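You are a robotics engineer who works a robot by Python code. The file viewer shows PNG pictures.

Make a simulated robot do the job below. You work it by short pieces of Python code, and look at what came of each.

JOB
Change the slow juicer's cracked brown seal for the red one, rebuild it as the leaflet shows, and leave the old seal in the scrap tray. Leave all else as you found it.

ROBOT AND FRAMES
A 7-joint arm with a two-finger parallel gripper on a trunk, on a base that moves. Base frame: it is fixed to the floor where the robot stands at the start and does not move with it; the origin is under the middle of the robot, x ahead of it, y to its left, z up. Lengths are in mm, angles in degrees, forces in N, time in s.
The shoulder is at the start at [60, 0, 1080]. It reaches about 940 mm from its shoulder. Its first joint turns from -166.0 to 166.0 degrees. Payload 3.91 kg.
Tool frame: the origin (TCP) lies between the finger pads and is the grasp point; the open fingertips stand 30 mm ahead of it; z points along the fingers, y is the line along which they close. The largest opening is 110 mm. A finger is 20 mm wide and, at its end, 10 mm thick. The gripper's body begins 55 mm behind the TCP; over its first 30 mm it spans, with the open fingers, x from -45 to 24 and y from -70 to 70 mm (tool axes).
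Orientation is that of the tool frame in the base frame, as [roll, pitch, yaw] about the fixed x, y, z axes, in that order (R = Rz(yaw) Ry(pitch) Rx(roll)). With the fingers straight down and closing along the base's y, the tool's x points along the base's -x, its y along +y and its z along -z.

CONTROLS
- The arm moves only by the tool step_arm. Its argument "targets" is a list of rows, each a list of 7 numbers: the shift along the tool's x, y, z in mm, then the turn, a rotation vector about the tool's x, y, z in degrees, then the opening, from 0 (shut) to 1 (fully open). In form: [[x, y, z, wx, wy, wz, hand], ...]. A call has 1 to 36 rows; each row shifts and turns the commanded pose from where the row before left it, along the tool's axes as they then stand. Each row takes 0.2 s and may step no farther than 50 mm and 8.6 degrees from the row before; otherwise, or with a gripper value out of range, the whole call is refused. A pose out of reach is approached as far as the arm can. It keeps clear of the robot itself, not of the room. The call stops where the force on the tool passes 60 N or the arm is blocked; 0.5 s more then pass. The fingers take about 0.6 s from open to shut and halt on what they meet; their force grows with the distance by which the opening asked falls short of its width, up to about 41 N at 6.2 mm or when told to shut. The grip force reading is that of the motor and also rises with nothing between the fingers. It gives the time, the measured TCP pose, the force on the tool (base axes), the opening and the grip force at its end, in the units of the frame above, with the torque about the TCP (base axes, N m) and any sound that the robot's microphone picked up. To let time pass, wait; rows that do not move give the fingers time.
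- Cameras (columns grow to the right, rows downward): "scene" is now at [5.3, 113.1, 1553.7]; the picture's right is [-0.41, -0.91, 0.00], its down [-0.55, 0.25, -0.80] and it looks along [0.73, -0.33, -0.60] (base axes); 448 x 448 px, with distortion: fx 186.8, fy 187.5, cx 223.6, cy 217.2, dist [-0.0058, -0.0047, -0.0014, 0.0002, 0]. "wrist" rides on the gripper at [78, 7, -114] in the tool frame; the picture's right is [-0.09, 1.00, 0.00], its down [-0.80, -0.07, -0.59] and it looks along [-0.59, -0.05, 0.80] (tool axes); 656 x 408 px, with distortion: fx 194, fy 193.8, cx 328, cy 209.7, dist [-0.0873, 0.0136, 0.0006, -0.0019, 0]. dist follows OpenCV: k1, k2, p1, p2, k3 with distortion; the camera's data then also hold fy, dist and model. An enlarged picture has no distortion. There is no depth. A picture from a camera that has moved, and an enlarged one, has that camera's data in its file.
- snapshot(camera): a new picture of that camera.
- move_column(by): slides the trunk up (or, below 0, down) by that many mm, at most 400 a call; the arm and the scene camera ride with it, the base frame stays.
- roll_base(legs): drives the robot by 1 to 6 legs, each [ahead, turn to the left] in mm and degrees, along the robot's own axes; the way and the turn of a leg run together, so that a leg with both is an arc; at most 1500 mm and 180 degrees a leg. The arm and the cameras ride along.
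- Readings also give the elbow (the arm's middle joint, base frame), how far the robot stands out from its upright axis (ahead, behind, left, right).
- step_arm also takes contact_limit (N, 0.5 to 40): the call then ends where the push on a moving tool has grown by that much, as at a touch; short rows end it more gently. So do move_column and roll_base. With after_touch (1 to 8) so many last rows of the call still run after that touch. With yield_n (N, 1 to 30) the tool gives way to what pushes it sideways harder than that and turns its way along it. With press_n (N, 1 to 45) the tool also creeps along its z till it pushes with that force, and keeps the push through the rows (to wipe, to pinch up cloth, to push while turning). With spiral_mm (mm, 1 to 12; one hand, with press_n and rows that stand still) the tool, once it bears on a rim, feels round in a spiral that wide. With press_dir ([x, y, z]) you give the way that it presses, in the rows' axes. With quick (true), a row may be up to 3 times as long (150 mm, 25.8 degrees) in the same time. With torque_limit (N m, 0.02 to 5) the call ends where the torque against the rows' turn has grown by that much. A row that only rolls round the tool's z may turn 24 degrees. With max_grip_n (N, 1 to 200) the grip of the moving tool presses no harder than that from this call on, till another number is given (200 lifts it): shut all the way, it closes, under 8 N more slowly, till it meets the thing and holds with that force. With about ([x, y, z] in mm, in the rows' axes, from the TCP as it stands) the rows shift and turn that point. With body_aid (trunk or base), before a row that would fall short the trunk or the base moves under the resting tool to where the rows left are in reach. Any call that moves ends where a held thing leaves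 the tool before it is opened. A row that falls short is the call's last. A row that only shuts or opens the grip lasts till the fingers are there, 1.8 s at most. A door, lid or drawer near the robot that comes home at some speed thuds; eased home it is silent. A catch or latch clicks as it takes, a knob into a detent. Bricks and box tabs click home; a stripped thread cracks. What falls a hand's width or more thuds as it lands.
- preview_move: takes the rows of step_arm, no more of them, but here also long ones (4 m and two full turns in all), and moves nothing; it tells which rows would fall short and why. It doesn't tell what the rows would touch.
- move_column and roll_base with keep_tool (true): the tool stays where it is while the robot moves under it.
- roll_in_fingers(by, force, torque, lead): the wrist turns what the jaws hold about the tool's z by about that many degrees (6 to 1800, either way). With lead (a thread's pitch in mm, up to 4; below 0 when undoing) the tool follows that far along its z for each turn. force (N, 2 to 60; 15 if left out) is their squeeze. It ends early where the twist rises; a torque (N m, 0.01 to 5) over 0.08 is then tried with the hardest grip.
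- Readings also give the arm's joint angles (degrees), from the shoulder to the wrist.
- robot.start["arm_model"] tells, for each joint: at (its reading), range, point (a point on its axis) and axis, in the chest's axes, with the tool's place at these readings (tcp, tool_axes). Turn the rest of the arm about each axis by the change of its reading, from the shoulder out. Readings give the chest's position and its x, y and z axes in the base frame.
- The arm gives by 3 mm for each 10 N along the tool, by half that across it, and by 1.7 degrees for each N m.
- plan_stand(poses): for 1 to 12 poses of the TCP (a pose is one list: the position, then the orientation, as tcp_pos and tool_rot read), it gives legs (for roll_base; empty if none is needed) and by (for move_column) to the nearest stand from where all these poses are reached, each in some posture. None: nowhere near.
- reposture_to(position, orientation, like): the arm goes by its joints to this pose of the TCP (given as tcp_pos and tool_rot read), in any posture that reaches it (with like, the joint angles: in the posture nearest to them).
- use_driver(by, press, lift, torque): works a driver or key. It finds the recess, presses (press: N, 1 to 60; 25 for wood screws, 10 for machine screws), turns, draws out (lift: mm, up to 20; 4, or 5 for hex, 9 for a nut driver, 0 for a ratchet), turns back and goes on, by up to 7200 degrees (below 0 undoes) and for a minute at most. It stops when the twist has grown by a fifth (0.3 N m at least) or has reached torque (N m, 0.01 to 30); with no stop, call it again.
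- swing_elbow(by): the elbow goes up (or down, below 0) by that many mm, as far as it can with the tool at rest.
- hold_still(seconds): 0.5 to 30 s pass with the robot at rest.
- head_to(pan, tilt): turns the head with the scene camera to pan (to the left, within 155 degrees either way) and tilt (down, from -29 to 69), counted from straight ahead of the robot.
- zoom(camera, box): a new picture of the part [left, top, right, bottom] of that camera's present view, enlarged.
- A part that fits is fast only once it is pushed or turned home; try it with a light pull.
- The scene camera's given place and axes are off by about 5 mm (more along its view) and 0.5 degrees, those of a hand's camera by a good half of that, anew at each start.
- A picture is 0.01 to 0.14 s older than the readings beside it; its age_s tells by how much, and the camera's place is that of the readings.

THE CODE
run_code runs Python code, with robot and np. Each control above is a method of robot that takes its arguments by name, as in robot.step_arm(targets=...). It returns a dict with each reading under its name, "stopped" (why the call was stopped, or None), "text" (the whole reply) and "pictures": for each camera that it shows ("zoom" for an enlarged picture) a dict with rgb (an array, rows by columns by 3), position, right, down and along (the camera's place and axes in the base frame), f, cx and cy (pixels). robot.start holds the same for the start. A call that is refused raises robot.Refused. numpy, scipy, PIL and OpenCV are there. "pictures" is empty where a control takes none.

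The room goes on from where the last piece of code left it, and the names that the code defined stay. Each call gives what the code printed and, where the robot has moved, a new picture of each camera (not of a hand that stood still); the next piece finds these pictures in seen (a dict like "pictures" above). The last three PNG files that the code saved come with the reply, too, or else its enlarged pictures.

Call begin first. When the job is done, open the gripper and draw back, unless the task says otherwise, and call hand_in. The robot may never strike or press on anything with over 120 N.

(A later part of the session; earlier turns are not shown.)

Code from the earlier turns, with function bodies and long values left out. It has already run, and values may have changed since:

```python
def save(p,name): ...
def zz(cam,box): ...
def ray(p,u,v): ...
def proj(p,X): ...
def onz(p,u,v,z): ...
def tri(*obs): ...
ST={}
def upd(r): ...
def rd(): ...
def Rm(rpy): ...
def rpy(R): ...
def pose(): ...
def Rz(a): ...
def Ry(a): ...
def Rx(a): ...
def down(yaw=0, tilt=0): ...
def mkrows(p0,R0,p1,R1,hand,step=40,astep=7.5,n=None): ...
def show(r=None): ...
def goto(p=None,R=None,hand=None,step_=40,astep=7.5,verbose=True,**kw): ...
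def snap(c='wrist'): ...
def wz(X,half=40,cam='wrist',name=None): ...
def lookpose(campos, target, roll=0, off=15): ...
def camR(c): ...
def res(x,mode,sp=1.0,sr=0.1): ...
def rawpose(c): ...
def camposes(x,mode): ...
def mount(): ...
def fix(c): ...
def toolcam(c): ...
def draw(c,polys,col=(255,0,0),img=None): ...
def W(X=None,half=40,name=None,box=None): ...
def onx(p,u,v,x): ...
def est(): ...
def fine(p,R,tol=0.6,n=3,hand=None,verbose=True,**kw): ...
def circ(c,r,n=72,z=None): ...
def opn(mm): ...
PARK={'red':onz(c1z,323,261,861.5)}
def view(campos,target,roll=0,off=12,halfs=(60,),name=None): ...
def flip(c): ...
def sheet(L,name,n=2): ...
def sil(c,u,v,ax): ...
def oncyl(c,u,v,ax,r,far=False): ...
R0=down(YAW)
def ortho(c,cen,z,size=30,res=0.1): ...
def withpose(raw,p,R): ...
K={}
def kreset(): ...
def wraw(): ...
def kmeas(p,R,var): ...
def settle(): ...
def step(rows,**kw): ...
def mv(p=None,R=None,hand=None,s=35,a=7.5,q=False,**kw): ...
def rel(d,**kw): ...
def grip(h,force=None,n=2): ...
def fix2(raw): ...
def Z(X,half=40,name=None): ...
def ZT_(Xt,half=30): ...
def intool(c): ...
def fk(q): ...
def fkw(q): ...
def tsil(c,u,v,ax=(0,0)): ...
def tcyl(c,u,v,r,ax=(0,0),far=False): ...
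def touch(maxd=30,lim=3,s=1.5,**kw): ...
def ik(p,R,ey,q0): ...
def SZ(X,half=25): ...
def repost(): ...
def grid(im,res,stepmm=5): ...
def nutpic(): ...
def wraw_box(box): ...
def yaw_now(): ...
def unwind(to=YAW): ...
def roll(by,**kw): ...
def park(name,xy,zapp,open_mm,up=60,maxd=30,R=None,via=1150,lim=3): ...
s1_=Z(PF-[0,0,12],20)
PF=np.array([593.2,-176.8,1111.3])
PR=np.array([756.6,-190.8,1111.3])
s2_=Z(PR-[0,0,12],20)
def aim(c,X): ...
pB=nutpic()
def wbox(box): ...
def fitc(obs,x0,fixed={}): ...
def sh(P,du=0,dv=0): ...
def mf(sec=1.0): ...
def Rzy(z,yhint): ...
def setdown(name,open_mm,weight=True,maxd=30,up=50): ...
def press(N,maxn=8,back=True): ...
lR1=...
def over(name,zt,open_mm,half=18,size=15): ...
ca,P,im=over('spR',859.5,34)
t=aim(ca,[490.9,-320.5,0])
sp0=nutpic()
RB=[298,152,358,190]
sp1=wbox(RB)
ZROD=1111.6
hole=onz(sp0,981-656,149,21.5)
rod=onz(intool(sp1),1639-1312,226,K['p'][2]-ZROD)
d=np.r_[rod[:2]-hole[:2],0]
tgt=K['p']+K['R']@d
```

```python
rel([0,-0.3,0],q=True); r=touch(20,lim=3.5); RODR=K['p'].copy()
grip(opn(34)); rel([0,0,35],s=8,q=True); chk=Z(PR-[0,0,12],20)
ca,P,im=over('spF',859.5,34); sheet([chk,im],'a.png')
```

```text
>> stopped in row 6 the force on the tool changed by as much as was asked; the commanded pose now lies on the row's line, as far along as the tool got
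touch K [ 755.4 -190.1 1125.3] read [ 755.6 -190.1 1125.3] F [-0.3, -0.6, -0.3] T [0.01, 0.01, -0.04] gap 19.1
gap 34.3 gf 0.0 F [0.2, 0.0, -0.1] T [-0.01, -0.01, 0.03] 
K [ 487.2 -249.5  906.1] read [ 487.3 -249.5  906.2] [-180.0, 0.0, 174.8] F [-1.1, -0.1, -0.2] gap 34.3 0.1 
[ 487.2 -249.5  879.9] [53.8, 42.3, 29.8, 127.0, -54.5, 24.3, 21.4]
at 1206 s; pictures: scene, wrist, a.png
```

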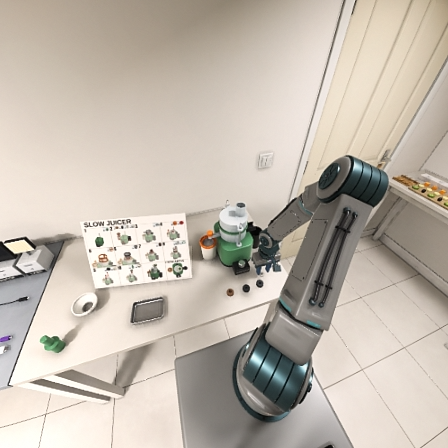

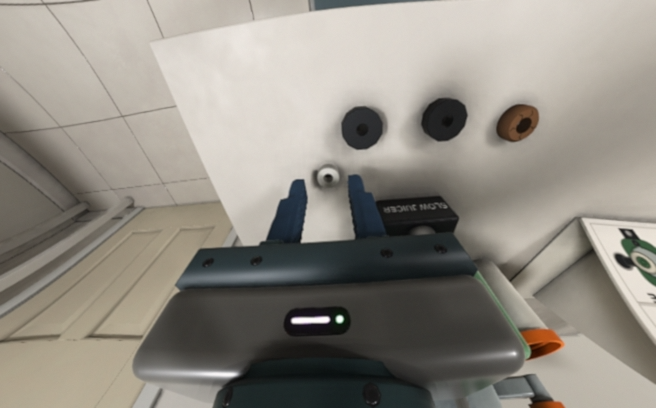

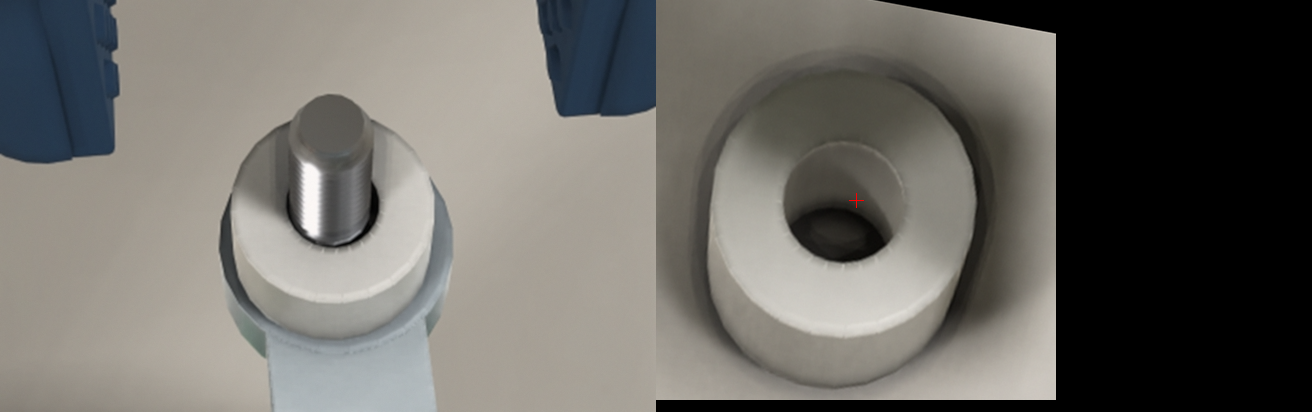

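```python
t=aim(ca,[487.0,-248.7,0]); mv([t[0],t[1],881.0],R0,s=8,contact_limit=4); grip(0,15)
rel([0,0,50],s=15,q=True); sp0=nutpic()
mv([490,-245,1200],R0,s=45,q=True); mv([PF[0],PF[1],1210],R0,s=45,q=True); mv([PF[0],PF[1],1178],R0)
sp1=wbox(RB); sheet([sp0,sp1],'a.png',2); print(ST['joint angles'])
```

```text
K [ 486.9 -248.7  880.7] read [ 486.7 -248.5  880.1] [-180.0, 0.0, 174.8] F [1.0, 0.1, 0.9] gap 34.3 0.1 
gap 19.3 gf 11.8 F [-0.1, 0.4, 0.3] T [0.0, 0.0, -0.02] 
K [ 593.  -176.8 1178.4] read [ 592.7 -176.7 1179.3] [-180.0, 0.0, 174.8] F [0.1, 0.1, 0.4] gap 19.3 12.4 
[60.9, 24.4, 61.0, 104.5, -23.5, 65.1, 8.5]
at 1217 s; pictures: scene, wrist, a.png
```

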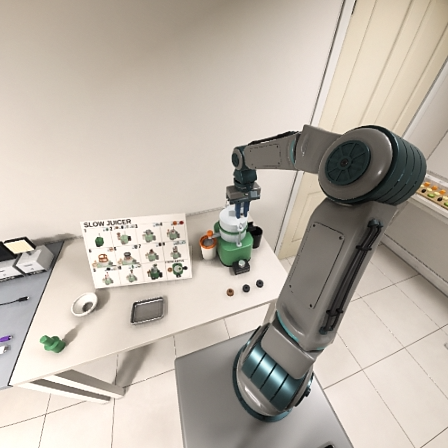

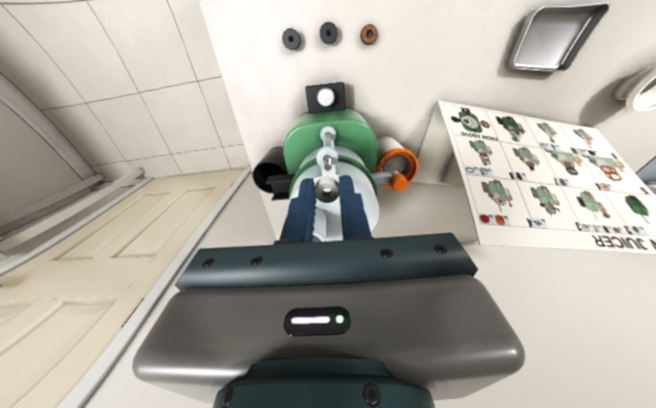

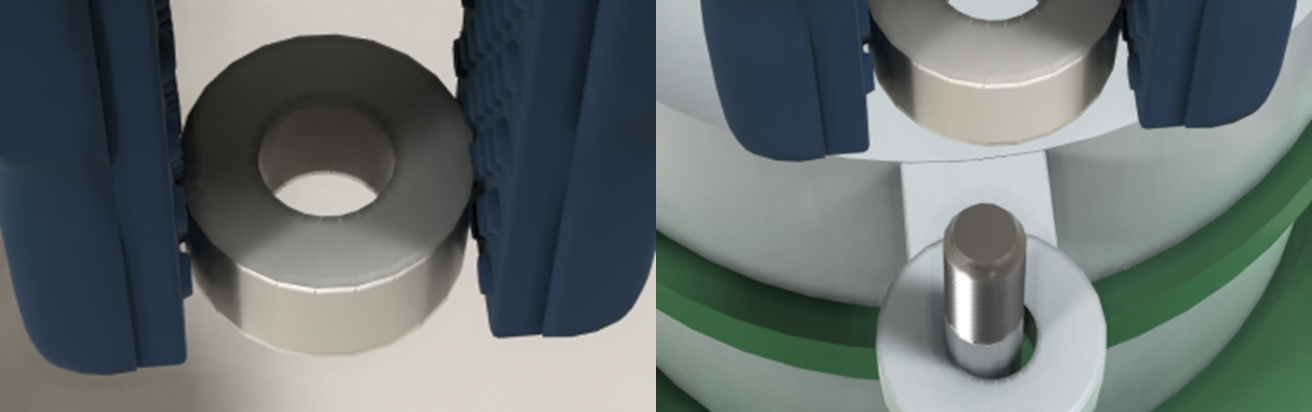

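```python
hole=onz(sp0,327,159,21.2); rod=onz(intool(sp1),985-656,233,K['p'][2]-ZROD); print(hole,rod)
d=np.r_[rod[:2]-hole[:2],0]; d[1]-=0.2
tgt=K['p']+K['R']@d; print(tgt)
mv([tgt[0],tgt[1],1150],R0,s=10,contact_limit=3)
r=mv([tgt[0],tgt[1],1132],R0,s=1.0,contact_limit=3); print(mf()); w0=nutpic()
if not r['stopped']:
    r=touch(20,lim=4.5)
    if K['p'][2]>1120: r=touch(12,lim=4.5)
    RODF=K['p'].copy()
sheet([w0,nutpic(),SZ(PF,8)],'a.png',3)
```

```text
[ 0.4 -0.1 21.2] [ 1.   0.6 66.8]
[ 592.4 -176.2 1178.4]
K [ 592.2 -176.4 1150.2] read [ 591.6 -177.  1150.7] [-180.0, 0.0, 174.8] F [-0.6, 0.7, -0.6] gap 19.3 12.2 
K [ 592.2 -176.3 1132. ] read [ 591.3 -176.6 1132. ] [-180.0, 0.0, 174.8] F [0.2, -0.3, -0.2] gap 19.3 12.2 
[-0.1 -0.1  0.1]
  >> stopped in row 6 the force on the tool changed by as much as was asked; the commanded pose now lies on the row's line, as far along as the tool got
touch K [ 592.2 -176.4 1124.3] read [ 592.4 -176.6 1124.2] F [-0.5, 0.0, -0.3] T [-0.05, 0.01, 0.03] gap 19.3
  >> stopped in row 8 the force on the tool changed by as much as was asked; the commanded pose now lies on the row's line, as far along as the tool got
touch K [ 592.3 -176.3 1116.2] read [ 592.4 -176.2 1116.2] F [0.1, 0.2, 0.8] T [-0.03, 0.01, 0.01] gap 19.3
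at 1230 s; pictures: scene, wrist, a.png
```

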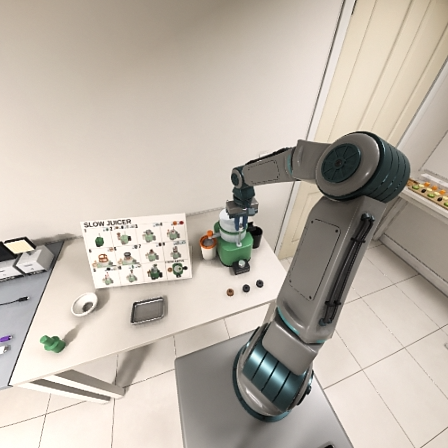

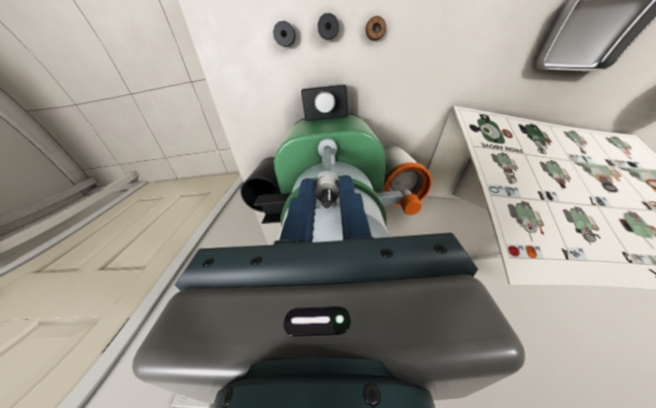

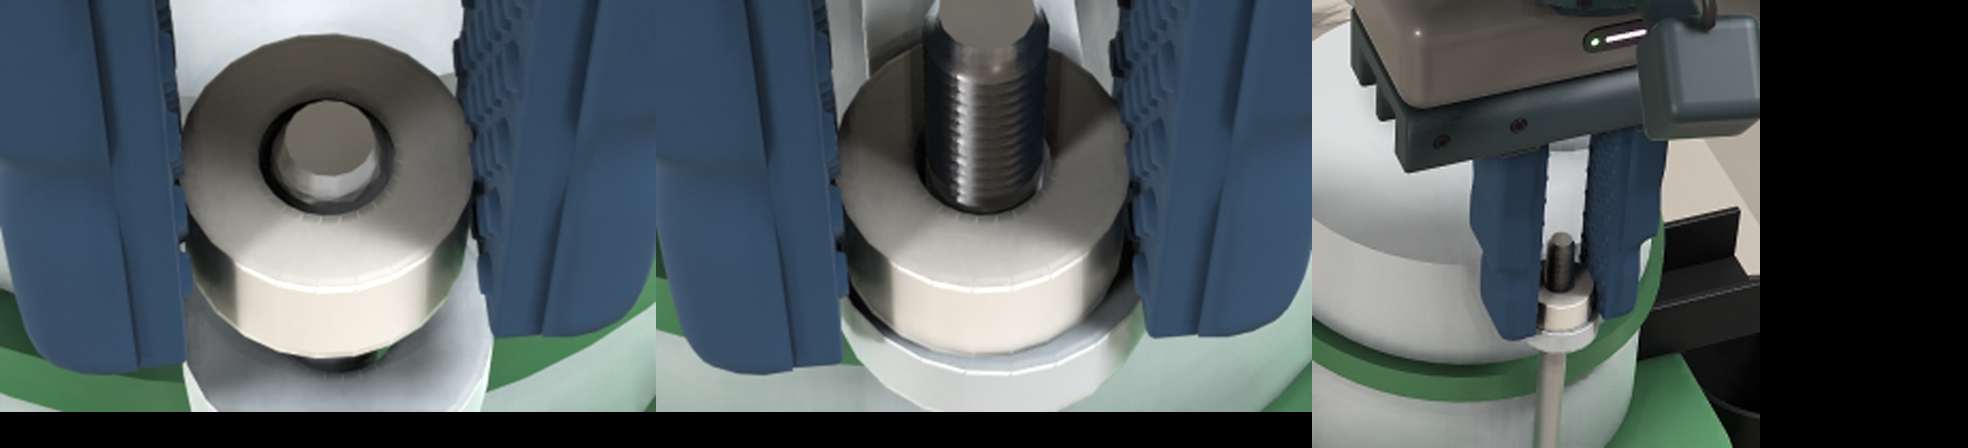

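```python
sA_=SZ([675,-184,1060],25)
grip(opn(34)); w1=nutpic(); rel([0,0,34],s=8,q=True); chk=Z(PF-[0,0,12],20)
sheet([s1_,chk,sA_,SZ([675,-184,1060],25)],'a.png',2); save(w1,'b.png'); print(K['p'])
```

```text
gap 34.1 gf 0.0 F [-0.1, 0.4, 0.5] T [0.0, 0.02, -0.04] 
[ 592.3 -176.2 1150.2]
at 1233 s; pictures: scene, wrist, a.png, b.png
```

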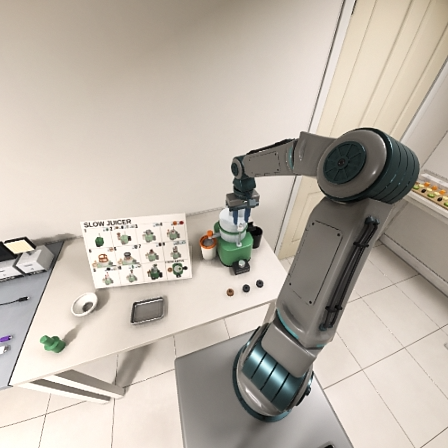

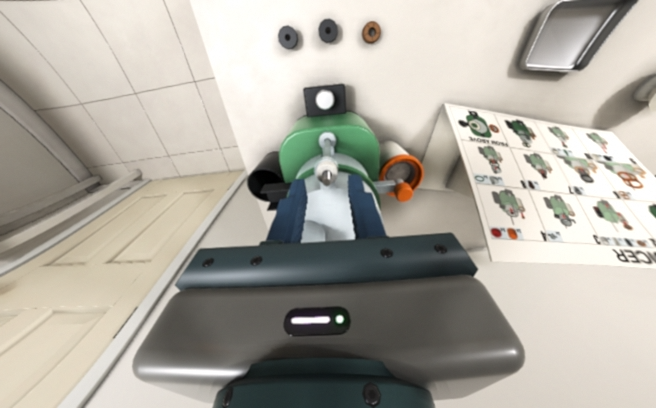

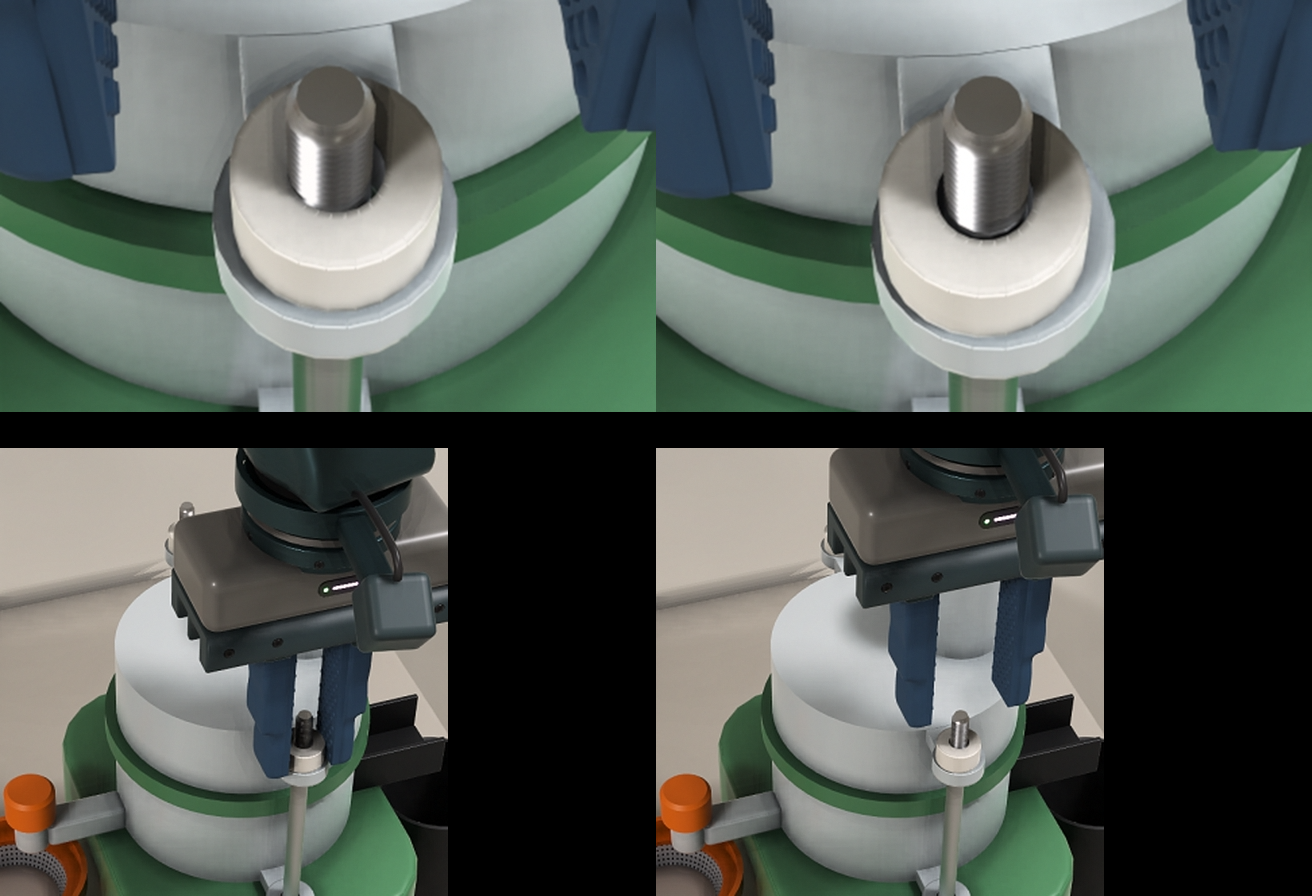

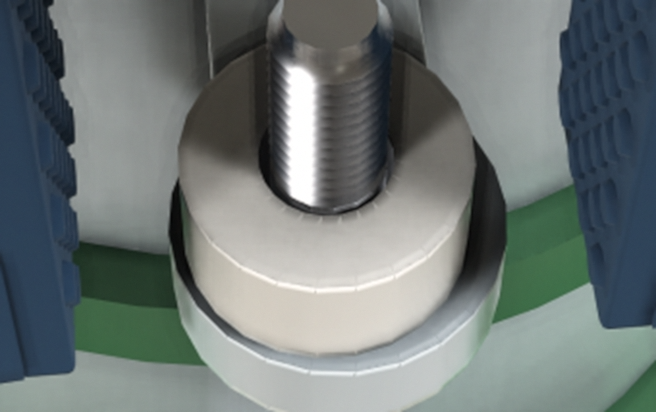

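```python
rel([0,0,50],q=True); mv([672,-215.6,1210],R0,q=True,hand=opn(62)); mv([672,-215.6,1180],R0)
l2=Z([672,-215.6,1135],30); lR2=Z([PR[0],PR[1],1090],12); s2=SZ([675,-184,1060],25)
mv([720,-200,1200],R0,q=True,hand=opn(36)); mv([757.3,-191,1190],R0,q=True); mv([757.3,-191,1150],R0); r2=Z(PR-[0,0,12],20)
sheet([lR1,lR2,s2_,r2],'a.png',2); save(s2,'b.png')
```

```text
K [ 672.1 -215.7 1180.1] read [ 672.2 -216.2 1180.5] [-180.0, -0.2, 174.9] F [-0.1, -0.1, -0.2] gap 62.0 0.0 
K [ 757.4 -190.9 1150. ] read [ 757.7 -190.6 1149.9] [-179.9, 0.0, 175.0] F [0.8, -0.9, 0.8] gap 36.0 0.0
at 1241 s; pictures: scene, wrist, a.png, b.png
```

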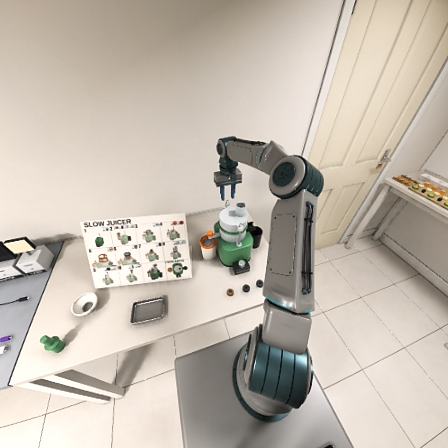

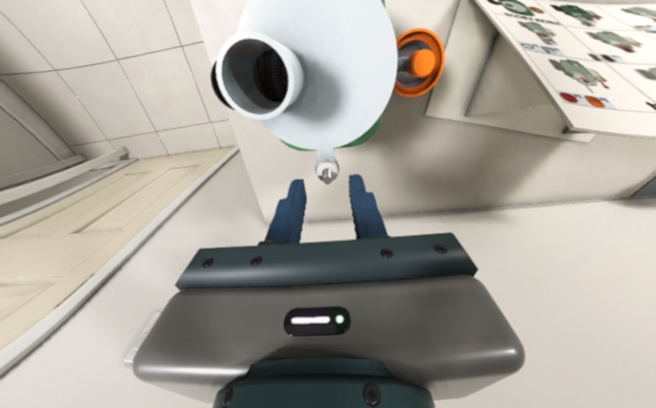

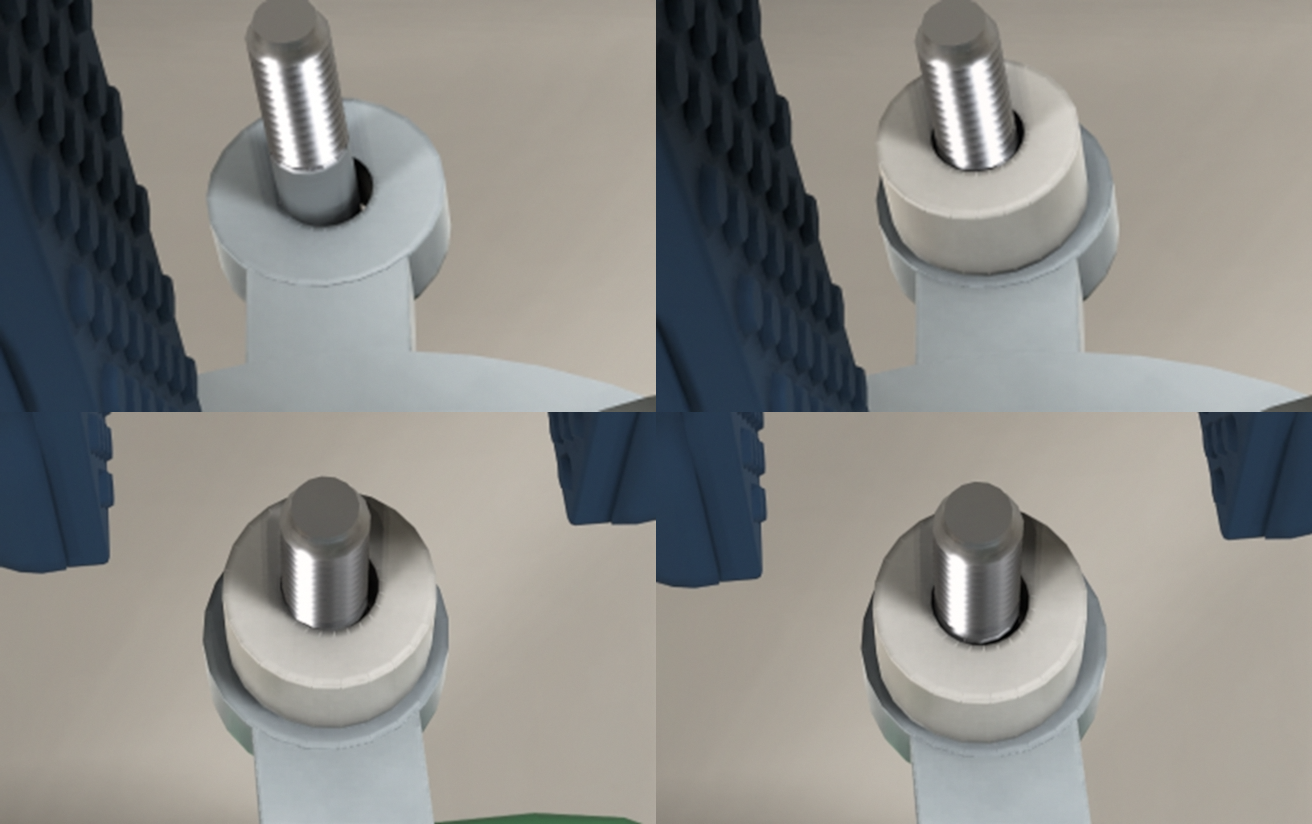

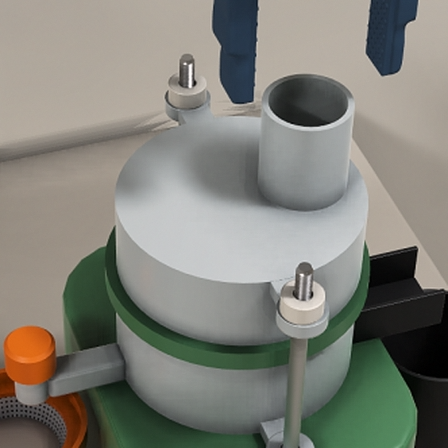

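```python
rel([0,0,60],q=True)
ca,P,im=over('nutR',864.8,44,half=24,size=20); save(im,'a.png')
```

```text
K [ 451.4 -150.2  905.6] read [ 451.3 -150.8  905.1] [180.0, -0.1, 174.9] F [-0.3, -0.9, -0.9] gap 43.8 0.0 
[ 451.5 -149.9  882.4] [33.1, 35.8, 18.2, 140.8, -65.5, 11.6, 47.3]
at 1251 s; pictures: scene, wrist, a.png
```

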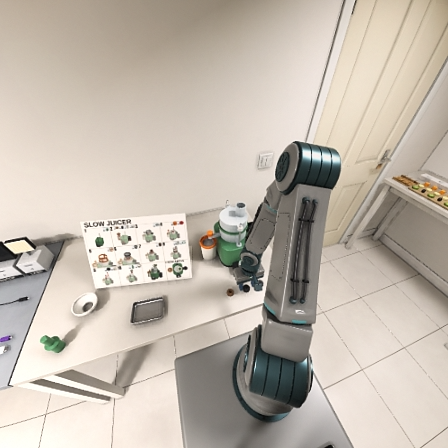

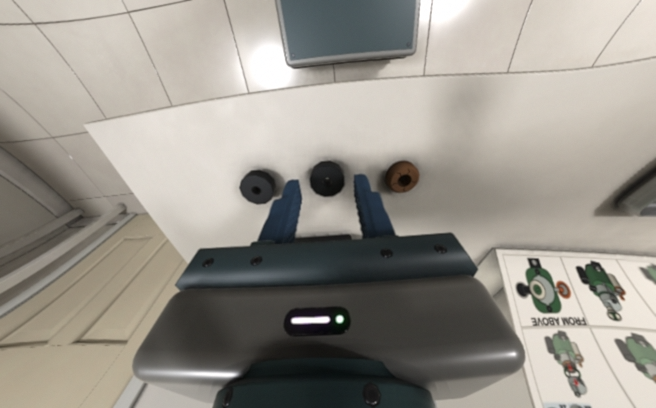

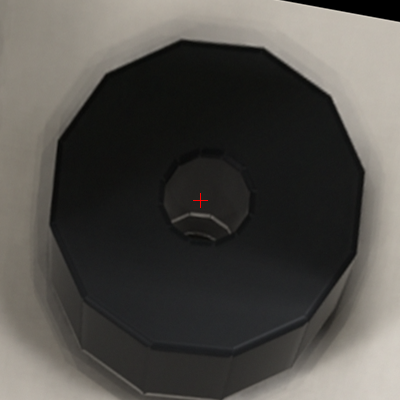

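```python
t=aim(ca,[451.8,-150.6,0]); mv([t[0],t[1],882],R0,s=8,contact_limit=4); grip(0,20); zg=K['p'][2]
rel([0,0,50],s=15,q=True); np0=nutpic()
mv([460,-150,1210],R0,s=45,q=True); mv([RODR[0],RODR[1],1230],R0,s=45,q=True); mv([RODR[0],RODR[1],1205],R0,q=True); mv([RODR[0],RODR[1],1192],R0)
RB2=[298,145,358,183]
np1=wbox(RB2); sheet([np0,np1],'a.png',2); print(ST['joint angles'],RODR)
```

```text
K [ 451.6 -150.6  882.1] read [ 451.  -151.1  882.3] [180.0, -0.1, 174.9] F [-0.1, -0.6, -0.3] gap 43.8 0.1 
gap 30.4 gf 20.1 F [0.3, 0.6, 0.1] T [0.0, 0.01, 0.0] 
K [ 755.2 -190.1 1191.7] read [ 754.7 -190.  1191. ] [180.0, 0.0, 175.0] F [0.2, 0.4, 0.1] gap 30.4 20.5 
[35.8, 47.4, 53.3, 64.5, -36.3, 84.0, 11.2] [ 755.4 -190.1 1125.3]
at 1264 s; pictures: scene, wrist, a.png
```

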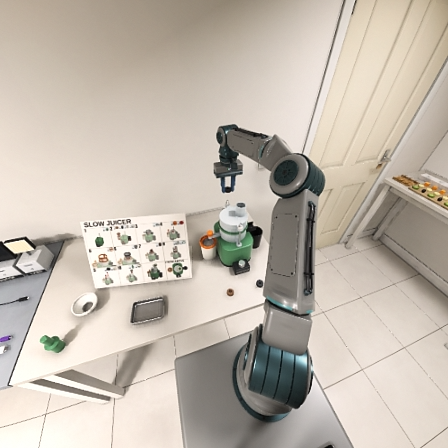

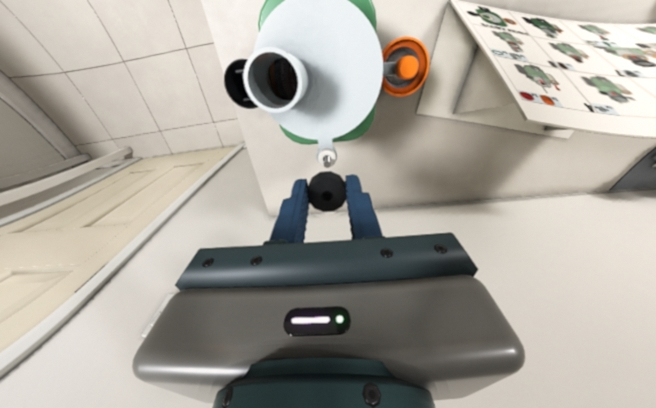

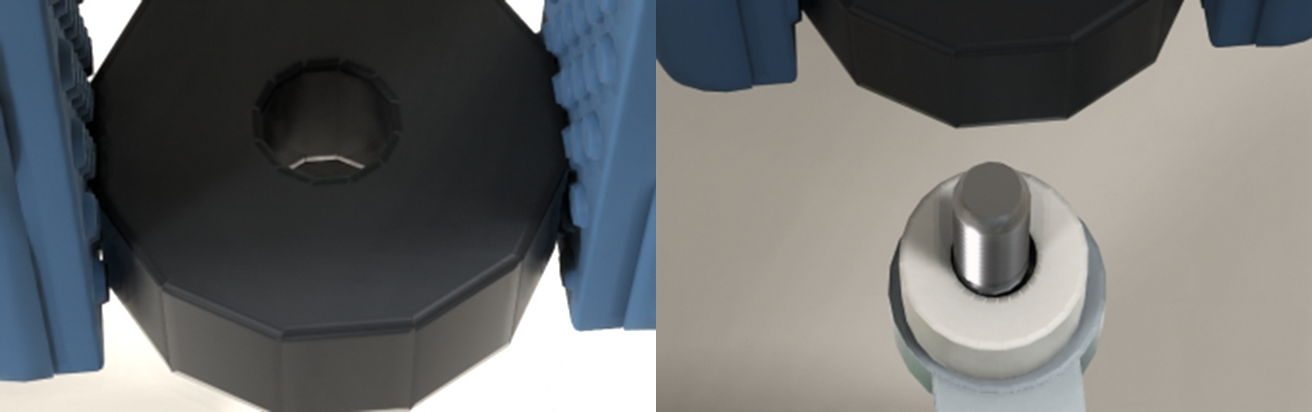

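```python
hole=onz(np0,327,121,17.3); rod=onz(intool(np1),991-656,189,K['p'][2]-ZROD); print(hole,rod)
d=np.r_[rod[:2]-hole[:2],0]; d[1]-=0.2
tgt=K['p']+K['R']@d; print(tgt)
mv([tgt[0],tgt[1],1150],R0,s=10,contact_limit=3)
r=mv([tgt[0],tgt[1],1128],R0,s=1.0,contact_limit=3); print(mf())
sheet([nutpic(),SZ(PR,8)],'a.png',2)
```

```text
[-0.1 -0.1 17.3] [-1.5 -0.3 80.1]
[ 756.5 -190.6 1191.7]
K [ 756.7 -190.6 1150.2] read [ 757.1 -190.6 1150.9] [180.0, 0.0, 175.0] F [0.0, 1.0, -0.1] gap 30.4 20.3 
  >> stopped in row 22 the force on the tool changed by as much as was asked; the commanded pose now lies on the row's line, as far along as the tool got
K [ 756.5 -190.6 1131.6] read [ 756.4 -190.7 1131.5] [179.8, -0.1, 174.8] F [0.3, 0.1, 1.1] gap 30.4 20.3 STOP stopped in row 22: the force on the tool changed by as much as was ask
[-0.2  0.1  0.1]
at 1273 s; pictures: scene, wrist, a.png
```

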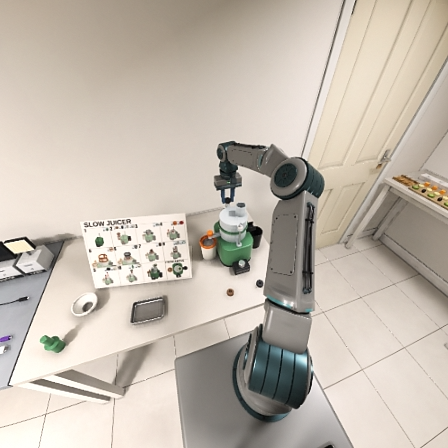

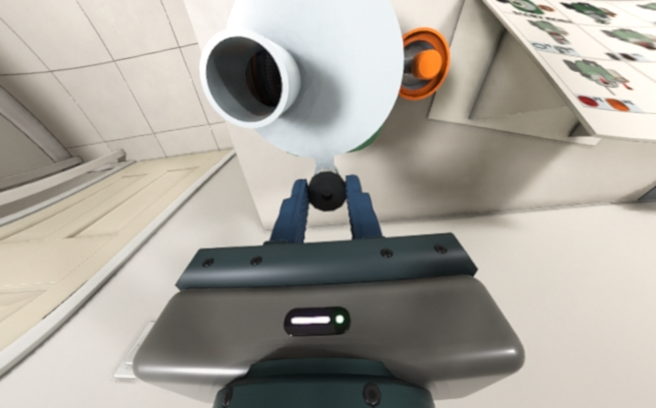

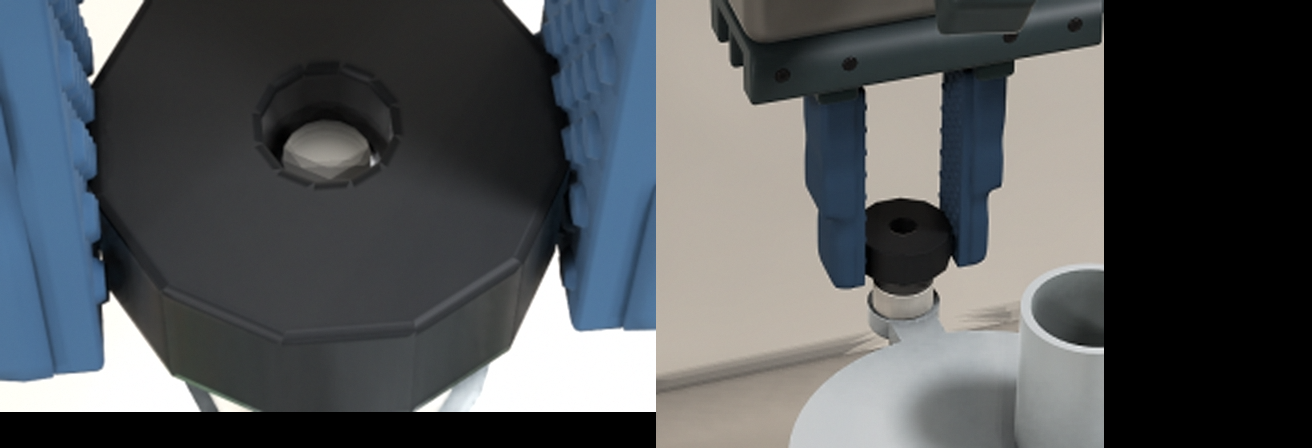

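```python
step([[0,0,0.7,0,0,0,0]])
for i in range(5):
    r=step([[0,0,0.026,0,0,7.5,0]]*4); f=mf(0.5); print(ST['tool_rot'],f,ST['wrist_torque'],ST['tcp_pos'],r['stopped'])
    if abs(ST['wrist_torque'][2])>0.25: break
w0=nutpic()
step([[0,0,-1.0,0,0,0,0]]*2); print('pull',mf()); step([[0,0,1.3,0,0,0,0]]); print(mf())
sheet([w0,nutpic()],'a.png')
```

```text
[179.9, -0.2, 145.1] [-2.5  0.6  2.4] [0.02, 0.01, 0.01] [756.8, -190.7, 1131.7] None
[179.9, -0.1, 115.3] [-0.3  0.1  0.2] [0.0, 0.01, -0.04] [756.8, -190.7, 1131.6] None
[-180.0, -0.2, 85.0] [-3.5  1.   1.5] [-0.02, 0.04, 0.04] [756.9, -190.8, 1131.5] None
[-180.0, -0.1, 55.1] [-2.4  1.   2.3] [0.05, 0.0, 0.02] [756.9, -190.7, 1131.4] None
[179.9, 0.0, 25.0] [-2.8 -0.1 -0.2] [-0.02, -0.02, 0.01] [756.9, -190.7, 1131.3] None
pull [-3.3  0.5 -1.9]
[-0.8 -0.   0.2]
at 1284 s; pictures: scene, wrist, a.png
```

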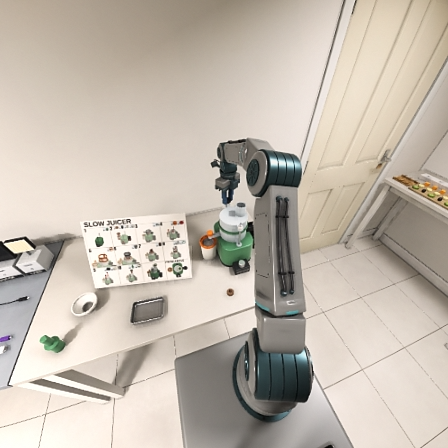

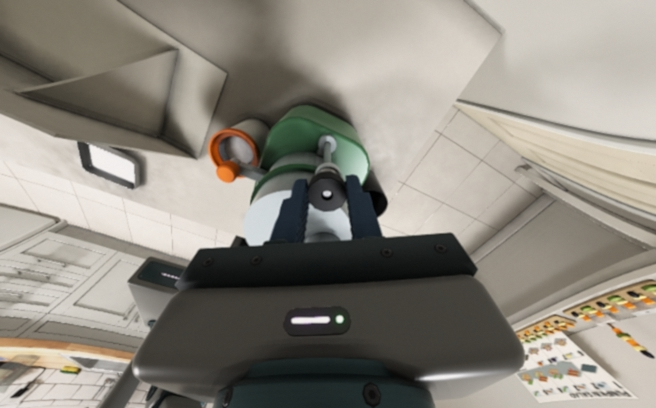

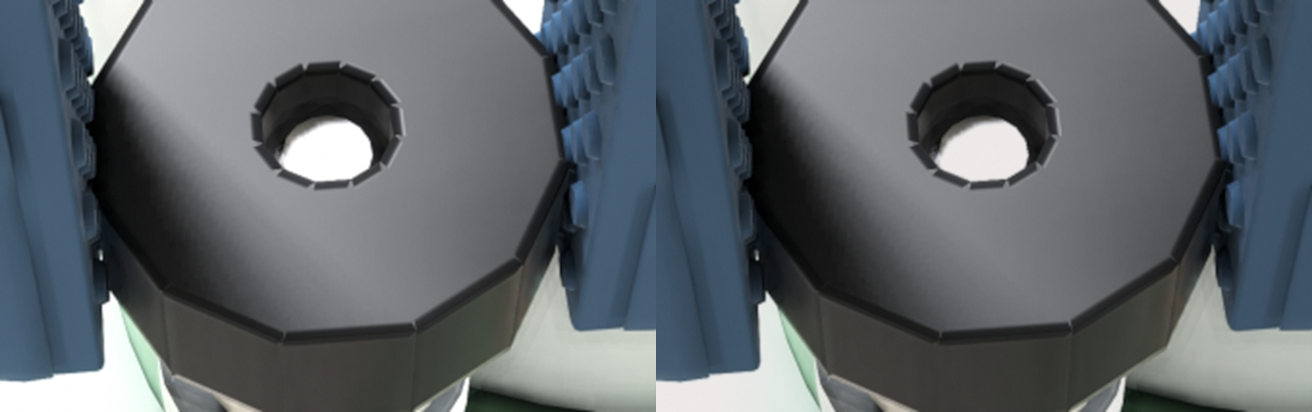

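```python
rel([-0.4,0.1,0],q=True)
r=roll(1080,force=15,lead=1.25); print(r['text'].split('\n')[-4:])
sheet([nutpic(),SZ(PR,8)],'a.png')
```

```text
{'fingers rolled': 1080.0, 'strokes': 7} None [756.4, -190.0, 1126.5] [180.0, -0.5, 24.1] gap 47.6 0.0 [0.5, -0.5, 0.3] [0.04, -0.01, -0.02] 130.0
['chest axes: [[0.9966, -0.0828, -0.0001], [0.0828, 0.9966, -0.0001], [0.0001, 0.0001, 1.0]]', 'head pan, tilt: [-18.1, 42.0]', 'fingers rolled: 1080.0', 'strokes: 7']
at 1354 s; pictures: scene, wrist, a.png
```

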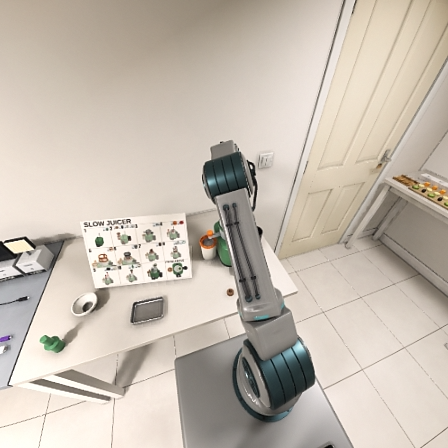

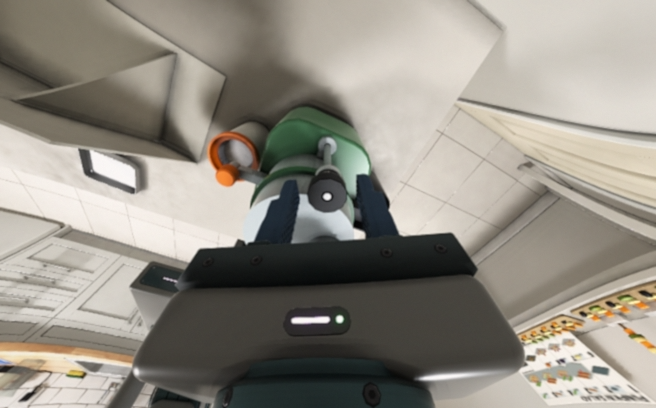

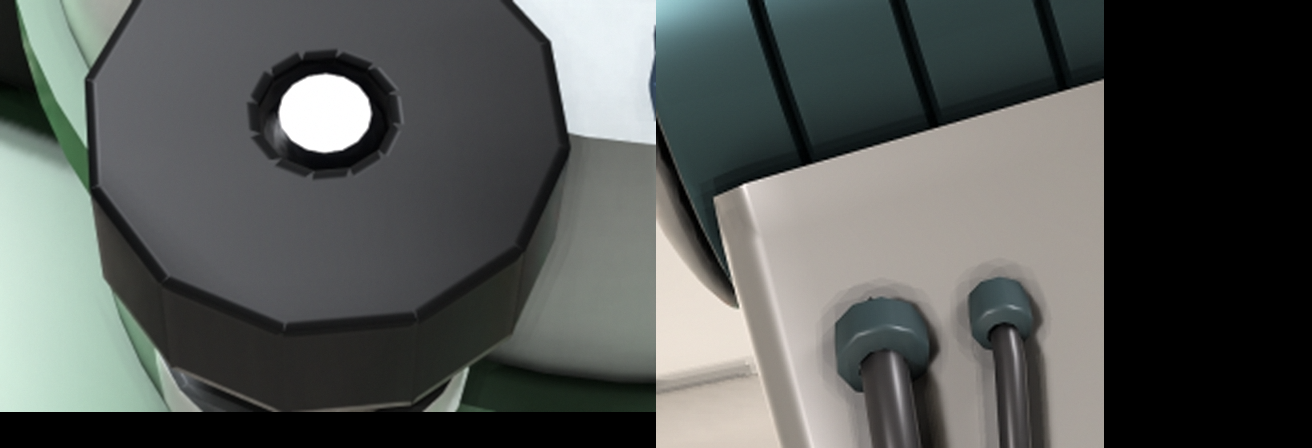

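```python
NR=K['p'].copy()
rel([0,0,80],s=15,q=True); unwind(); print(ST['joint angles'])
repost()
mv([500,-215,1250],R0,s=45,q=True)
ca,P,im=over('nutF',864.8,44,half=24,size=20); save(im,'a.png')
```

```text
[11.4, 38.4, 3.1, 61.6, -1.8, 80.1, -8.4]
[57.8, 25.4, 64.7, 76.1, -22.7, 92.4, 3.9] [273.1, -179.6, 1496.2] None
K [ 449.5 -215.1  905.9] read [ 449.2 -214.8  905.7] [-179.9, 0.1, 175.0] F [0.4, 0.5, -0.6] gap 43.8 0.0 
[ 449.7 -215.3  881.8] [49.4, 38.1, 25.2, 136.2, -61.9, 17.3, 31.9]
at 1377 s; pictures: scene, wrist, a.png
```

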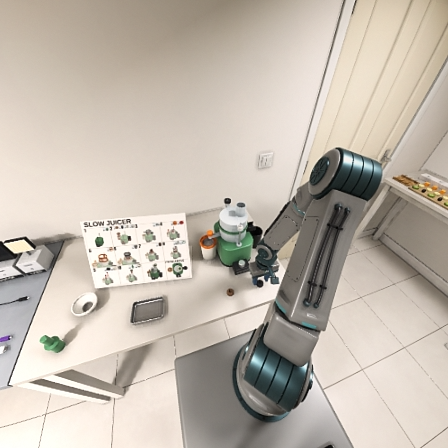

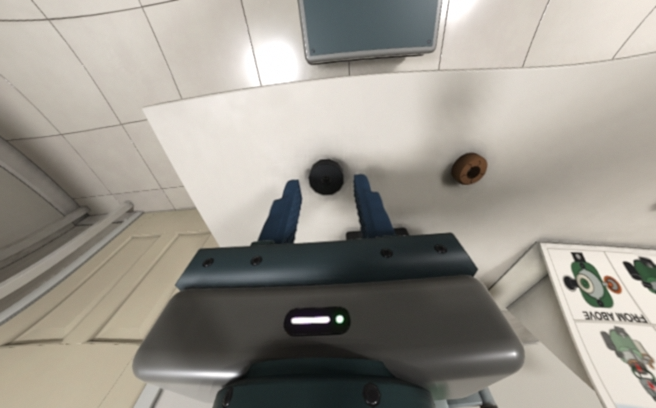

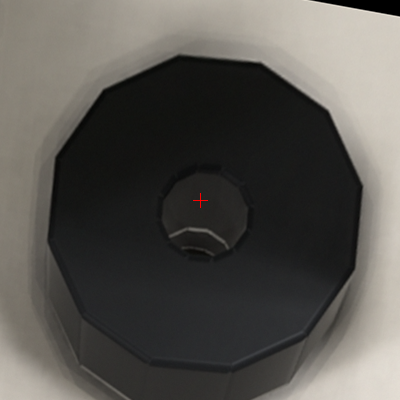

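```python
t=aim(ca,[448.4,-215.8,0]); mv([t[0],t[1],882],R0,s=8,contact_limit=4); grip(0,20); zg=K['p'][2]
rel([0,0,50],s=15,q=True); np0=nutpic()
mv([460,-210,1210],R0,s=45,q=True); mv([592.8,-176.6,1220],R0,s=45,q=True); mv([592.8,-176.6,1192],R0)
np1=wbox(RB2); sheet([np0,np1],'a.png',2); print(ST['joint angles'],RODF)
```

```text
K [ 448.7 -215.9  881.9] read [ 449.3 -215.6  881.7] [-179.9, 0.1, 175.0] F [-0.1, -0.3, 0.1] gap 43.8 0.0 
gap 30.2 gf 17.3 F [-0.2, 0.6, -0.6] T [0.01, 0.01, 0.02] 
K [ 592.8 -176.6 1192.2] read [ 592.9 -176.5 1192.5] [-179.9, 0.2, 174.9] F [-0.8, 1.4, -0.5] gap 30.2 17.6 
[63.6, 25.0, 65.2, 103.4, -24.7, 67.5, 9.6] [ 592.3 -176.3 1116.2]
at 1387 s; pictures: scene, wrist, a.png
```

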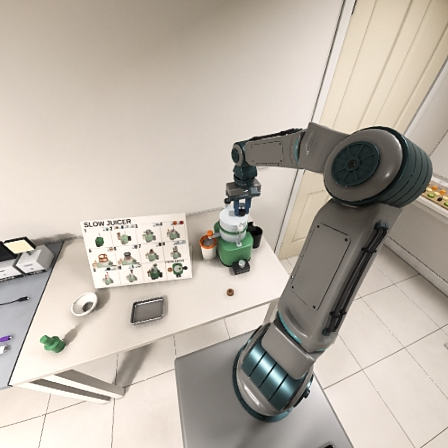

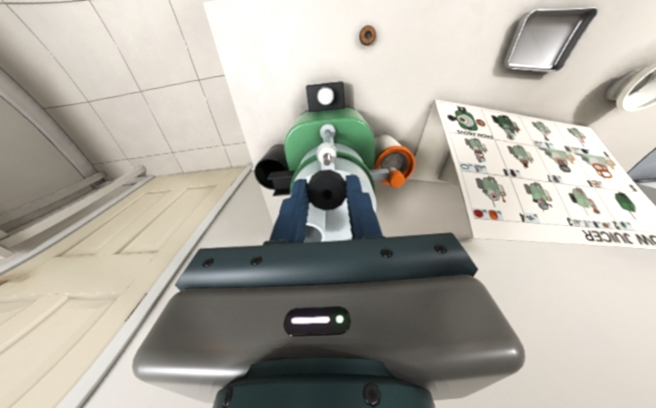

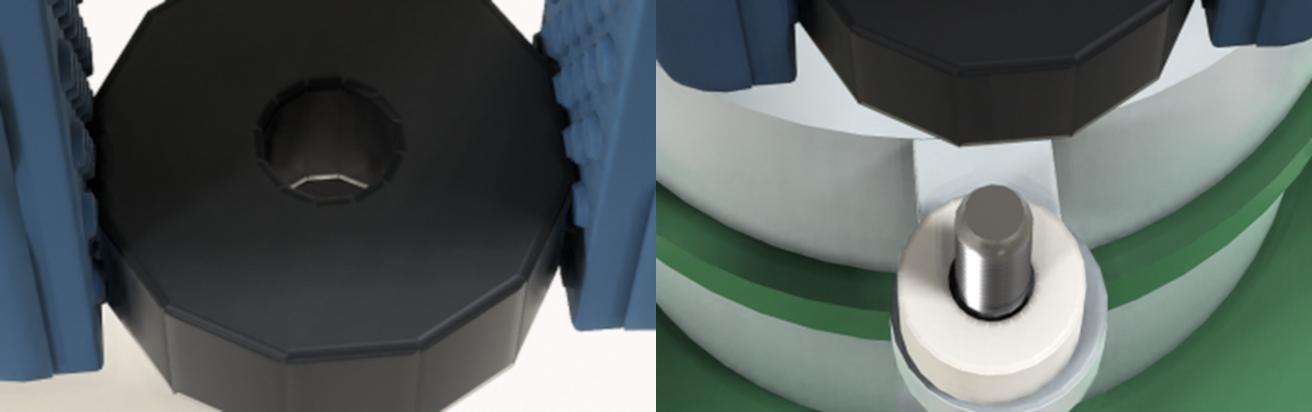

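```python
hole=onz(np0,329,141,17.1); rod=onz(intool(np1),994-656,212,K['p'][2]-ZROD); print(hole,rod)
d=np.r_[rod[:2]-hole[:2],0]; d[1]-=0.1; d[0]+=0.2
tgt=K['p']+K['R']@d; print(tgt)
mv([tgt[0],tgt[1],1150],R0,s=10,contact_limit=3)
r=mv([tgt[0],tgt[1],1128],R0,s=1.0,contact_limit=3); print(mf())
sheet([nutpic(),SZ(PF,8)],'a.png',2)
```

```text
[ 1.5 -0.1 17.1] [ 0.8 -0.4 80.6]
[ 593.4 -177.  1192.2]
K [ 593.4 -177.2 1150. ] read [ 593.6 -177.8 1150. ] [-179.9, 0.2, 174.9] F [-0.9, -0.2, 0.0] gap 30.2 17.0 
  >> stopped in row 9 the force on the tool changed by as much as was asked; the commanded pose now lies on the row's line, as far along as the tool got
K [ 593.3 -177.4 1143.2] read [ 592.8 -178.  1143. ] [-179.9, 0.2, 174.9] F [0.0, 0.7, -0.2] gap 30.2 17.0 STOP stopped in row 9: the force on the tool changed by as much as was aske
[-0.1 -0.1  0.2]
at 1394 s; pictures: scene, wrist, a.png
```

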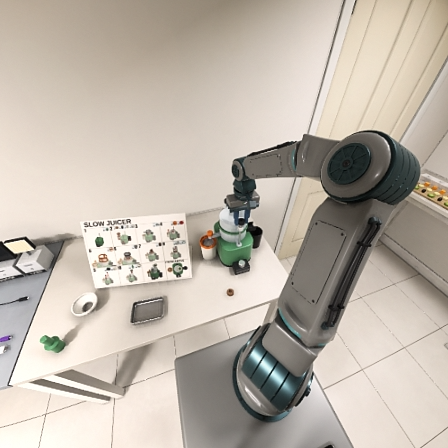

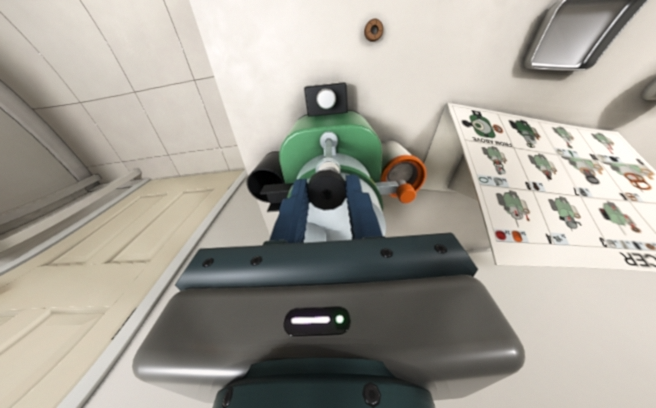

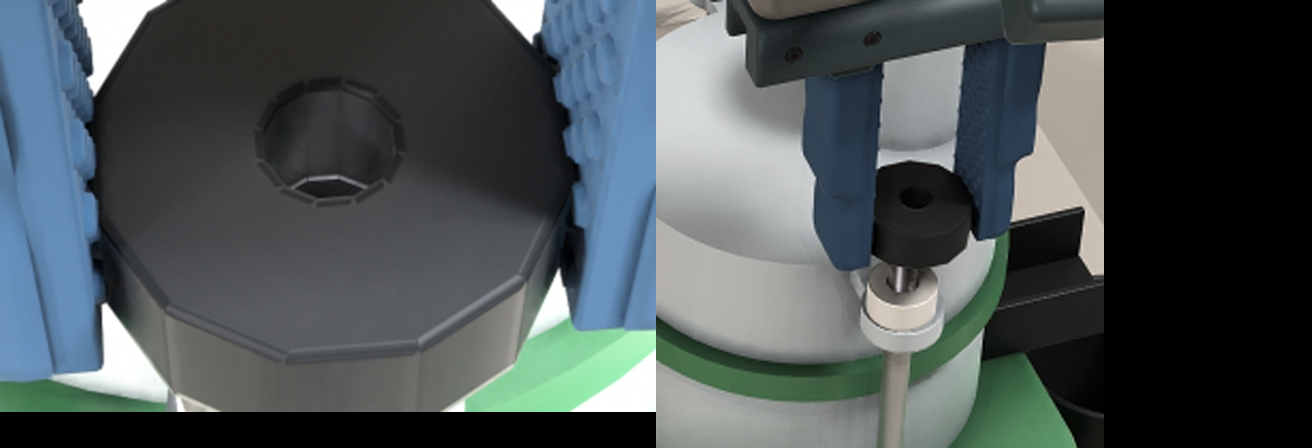

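```python
rel([0,0,3],q=True); c1=wbox([298,145,358,183])
rel([0,0,20],q=True); c2=wbox([298,145,358,183]); sheet([c1,c2],'a.png'); print(K['p'])
```

```text
[ 593.  -177.6 1166.7]
at 1396 s; pictures: scene, wrist, a.png
```

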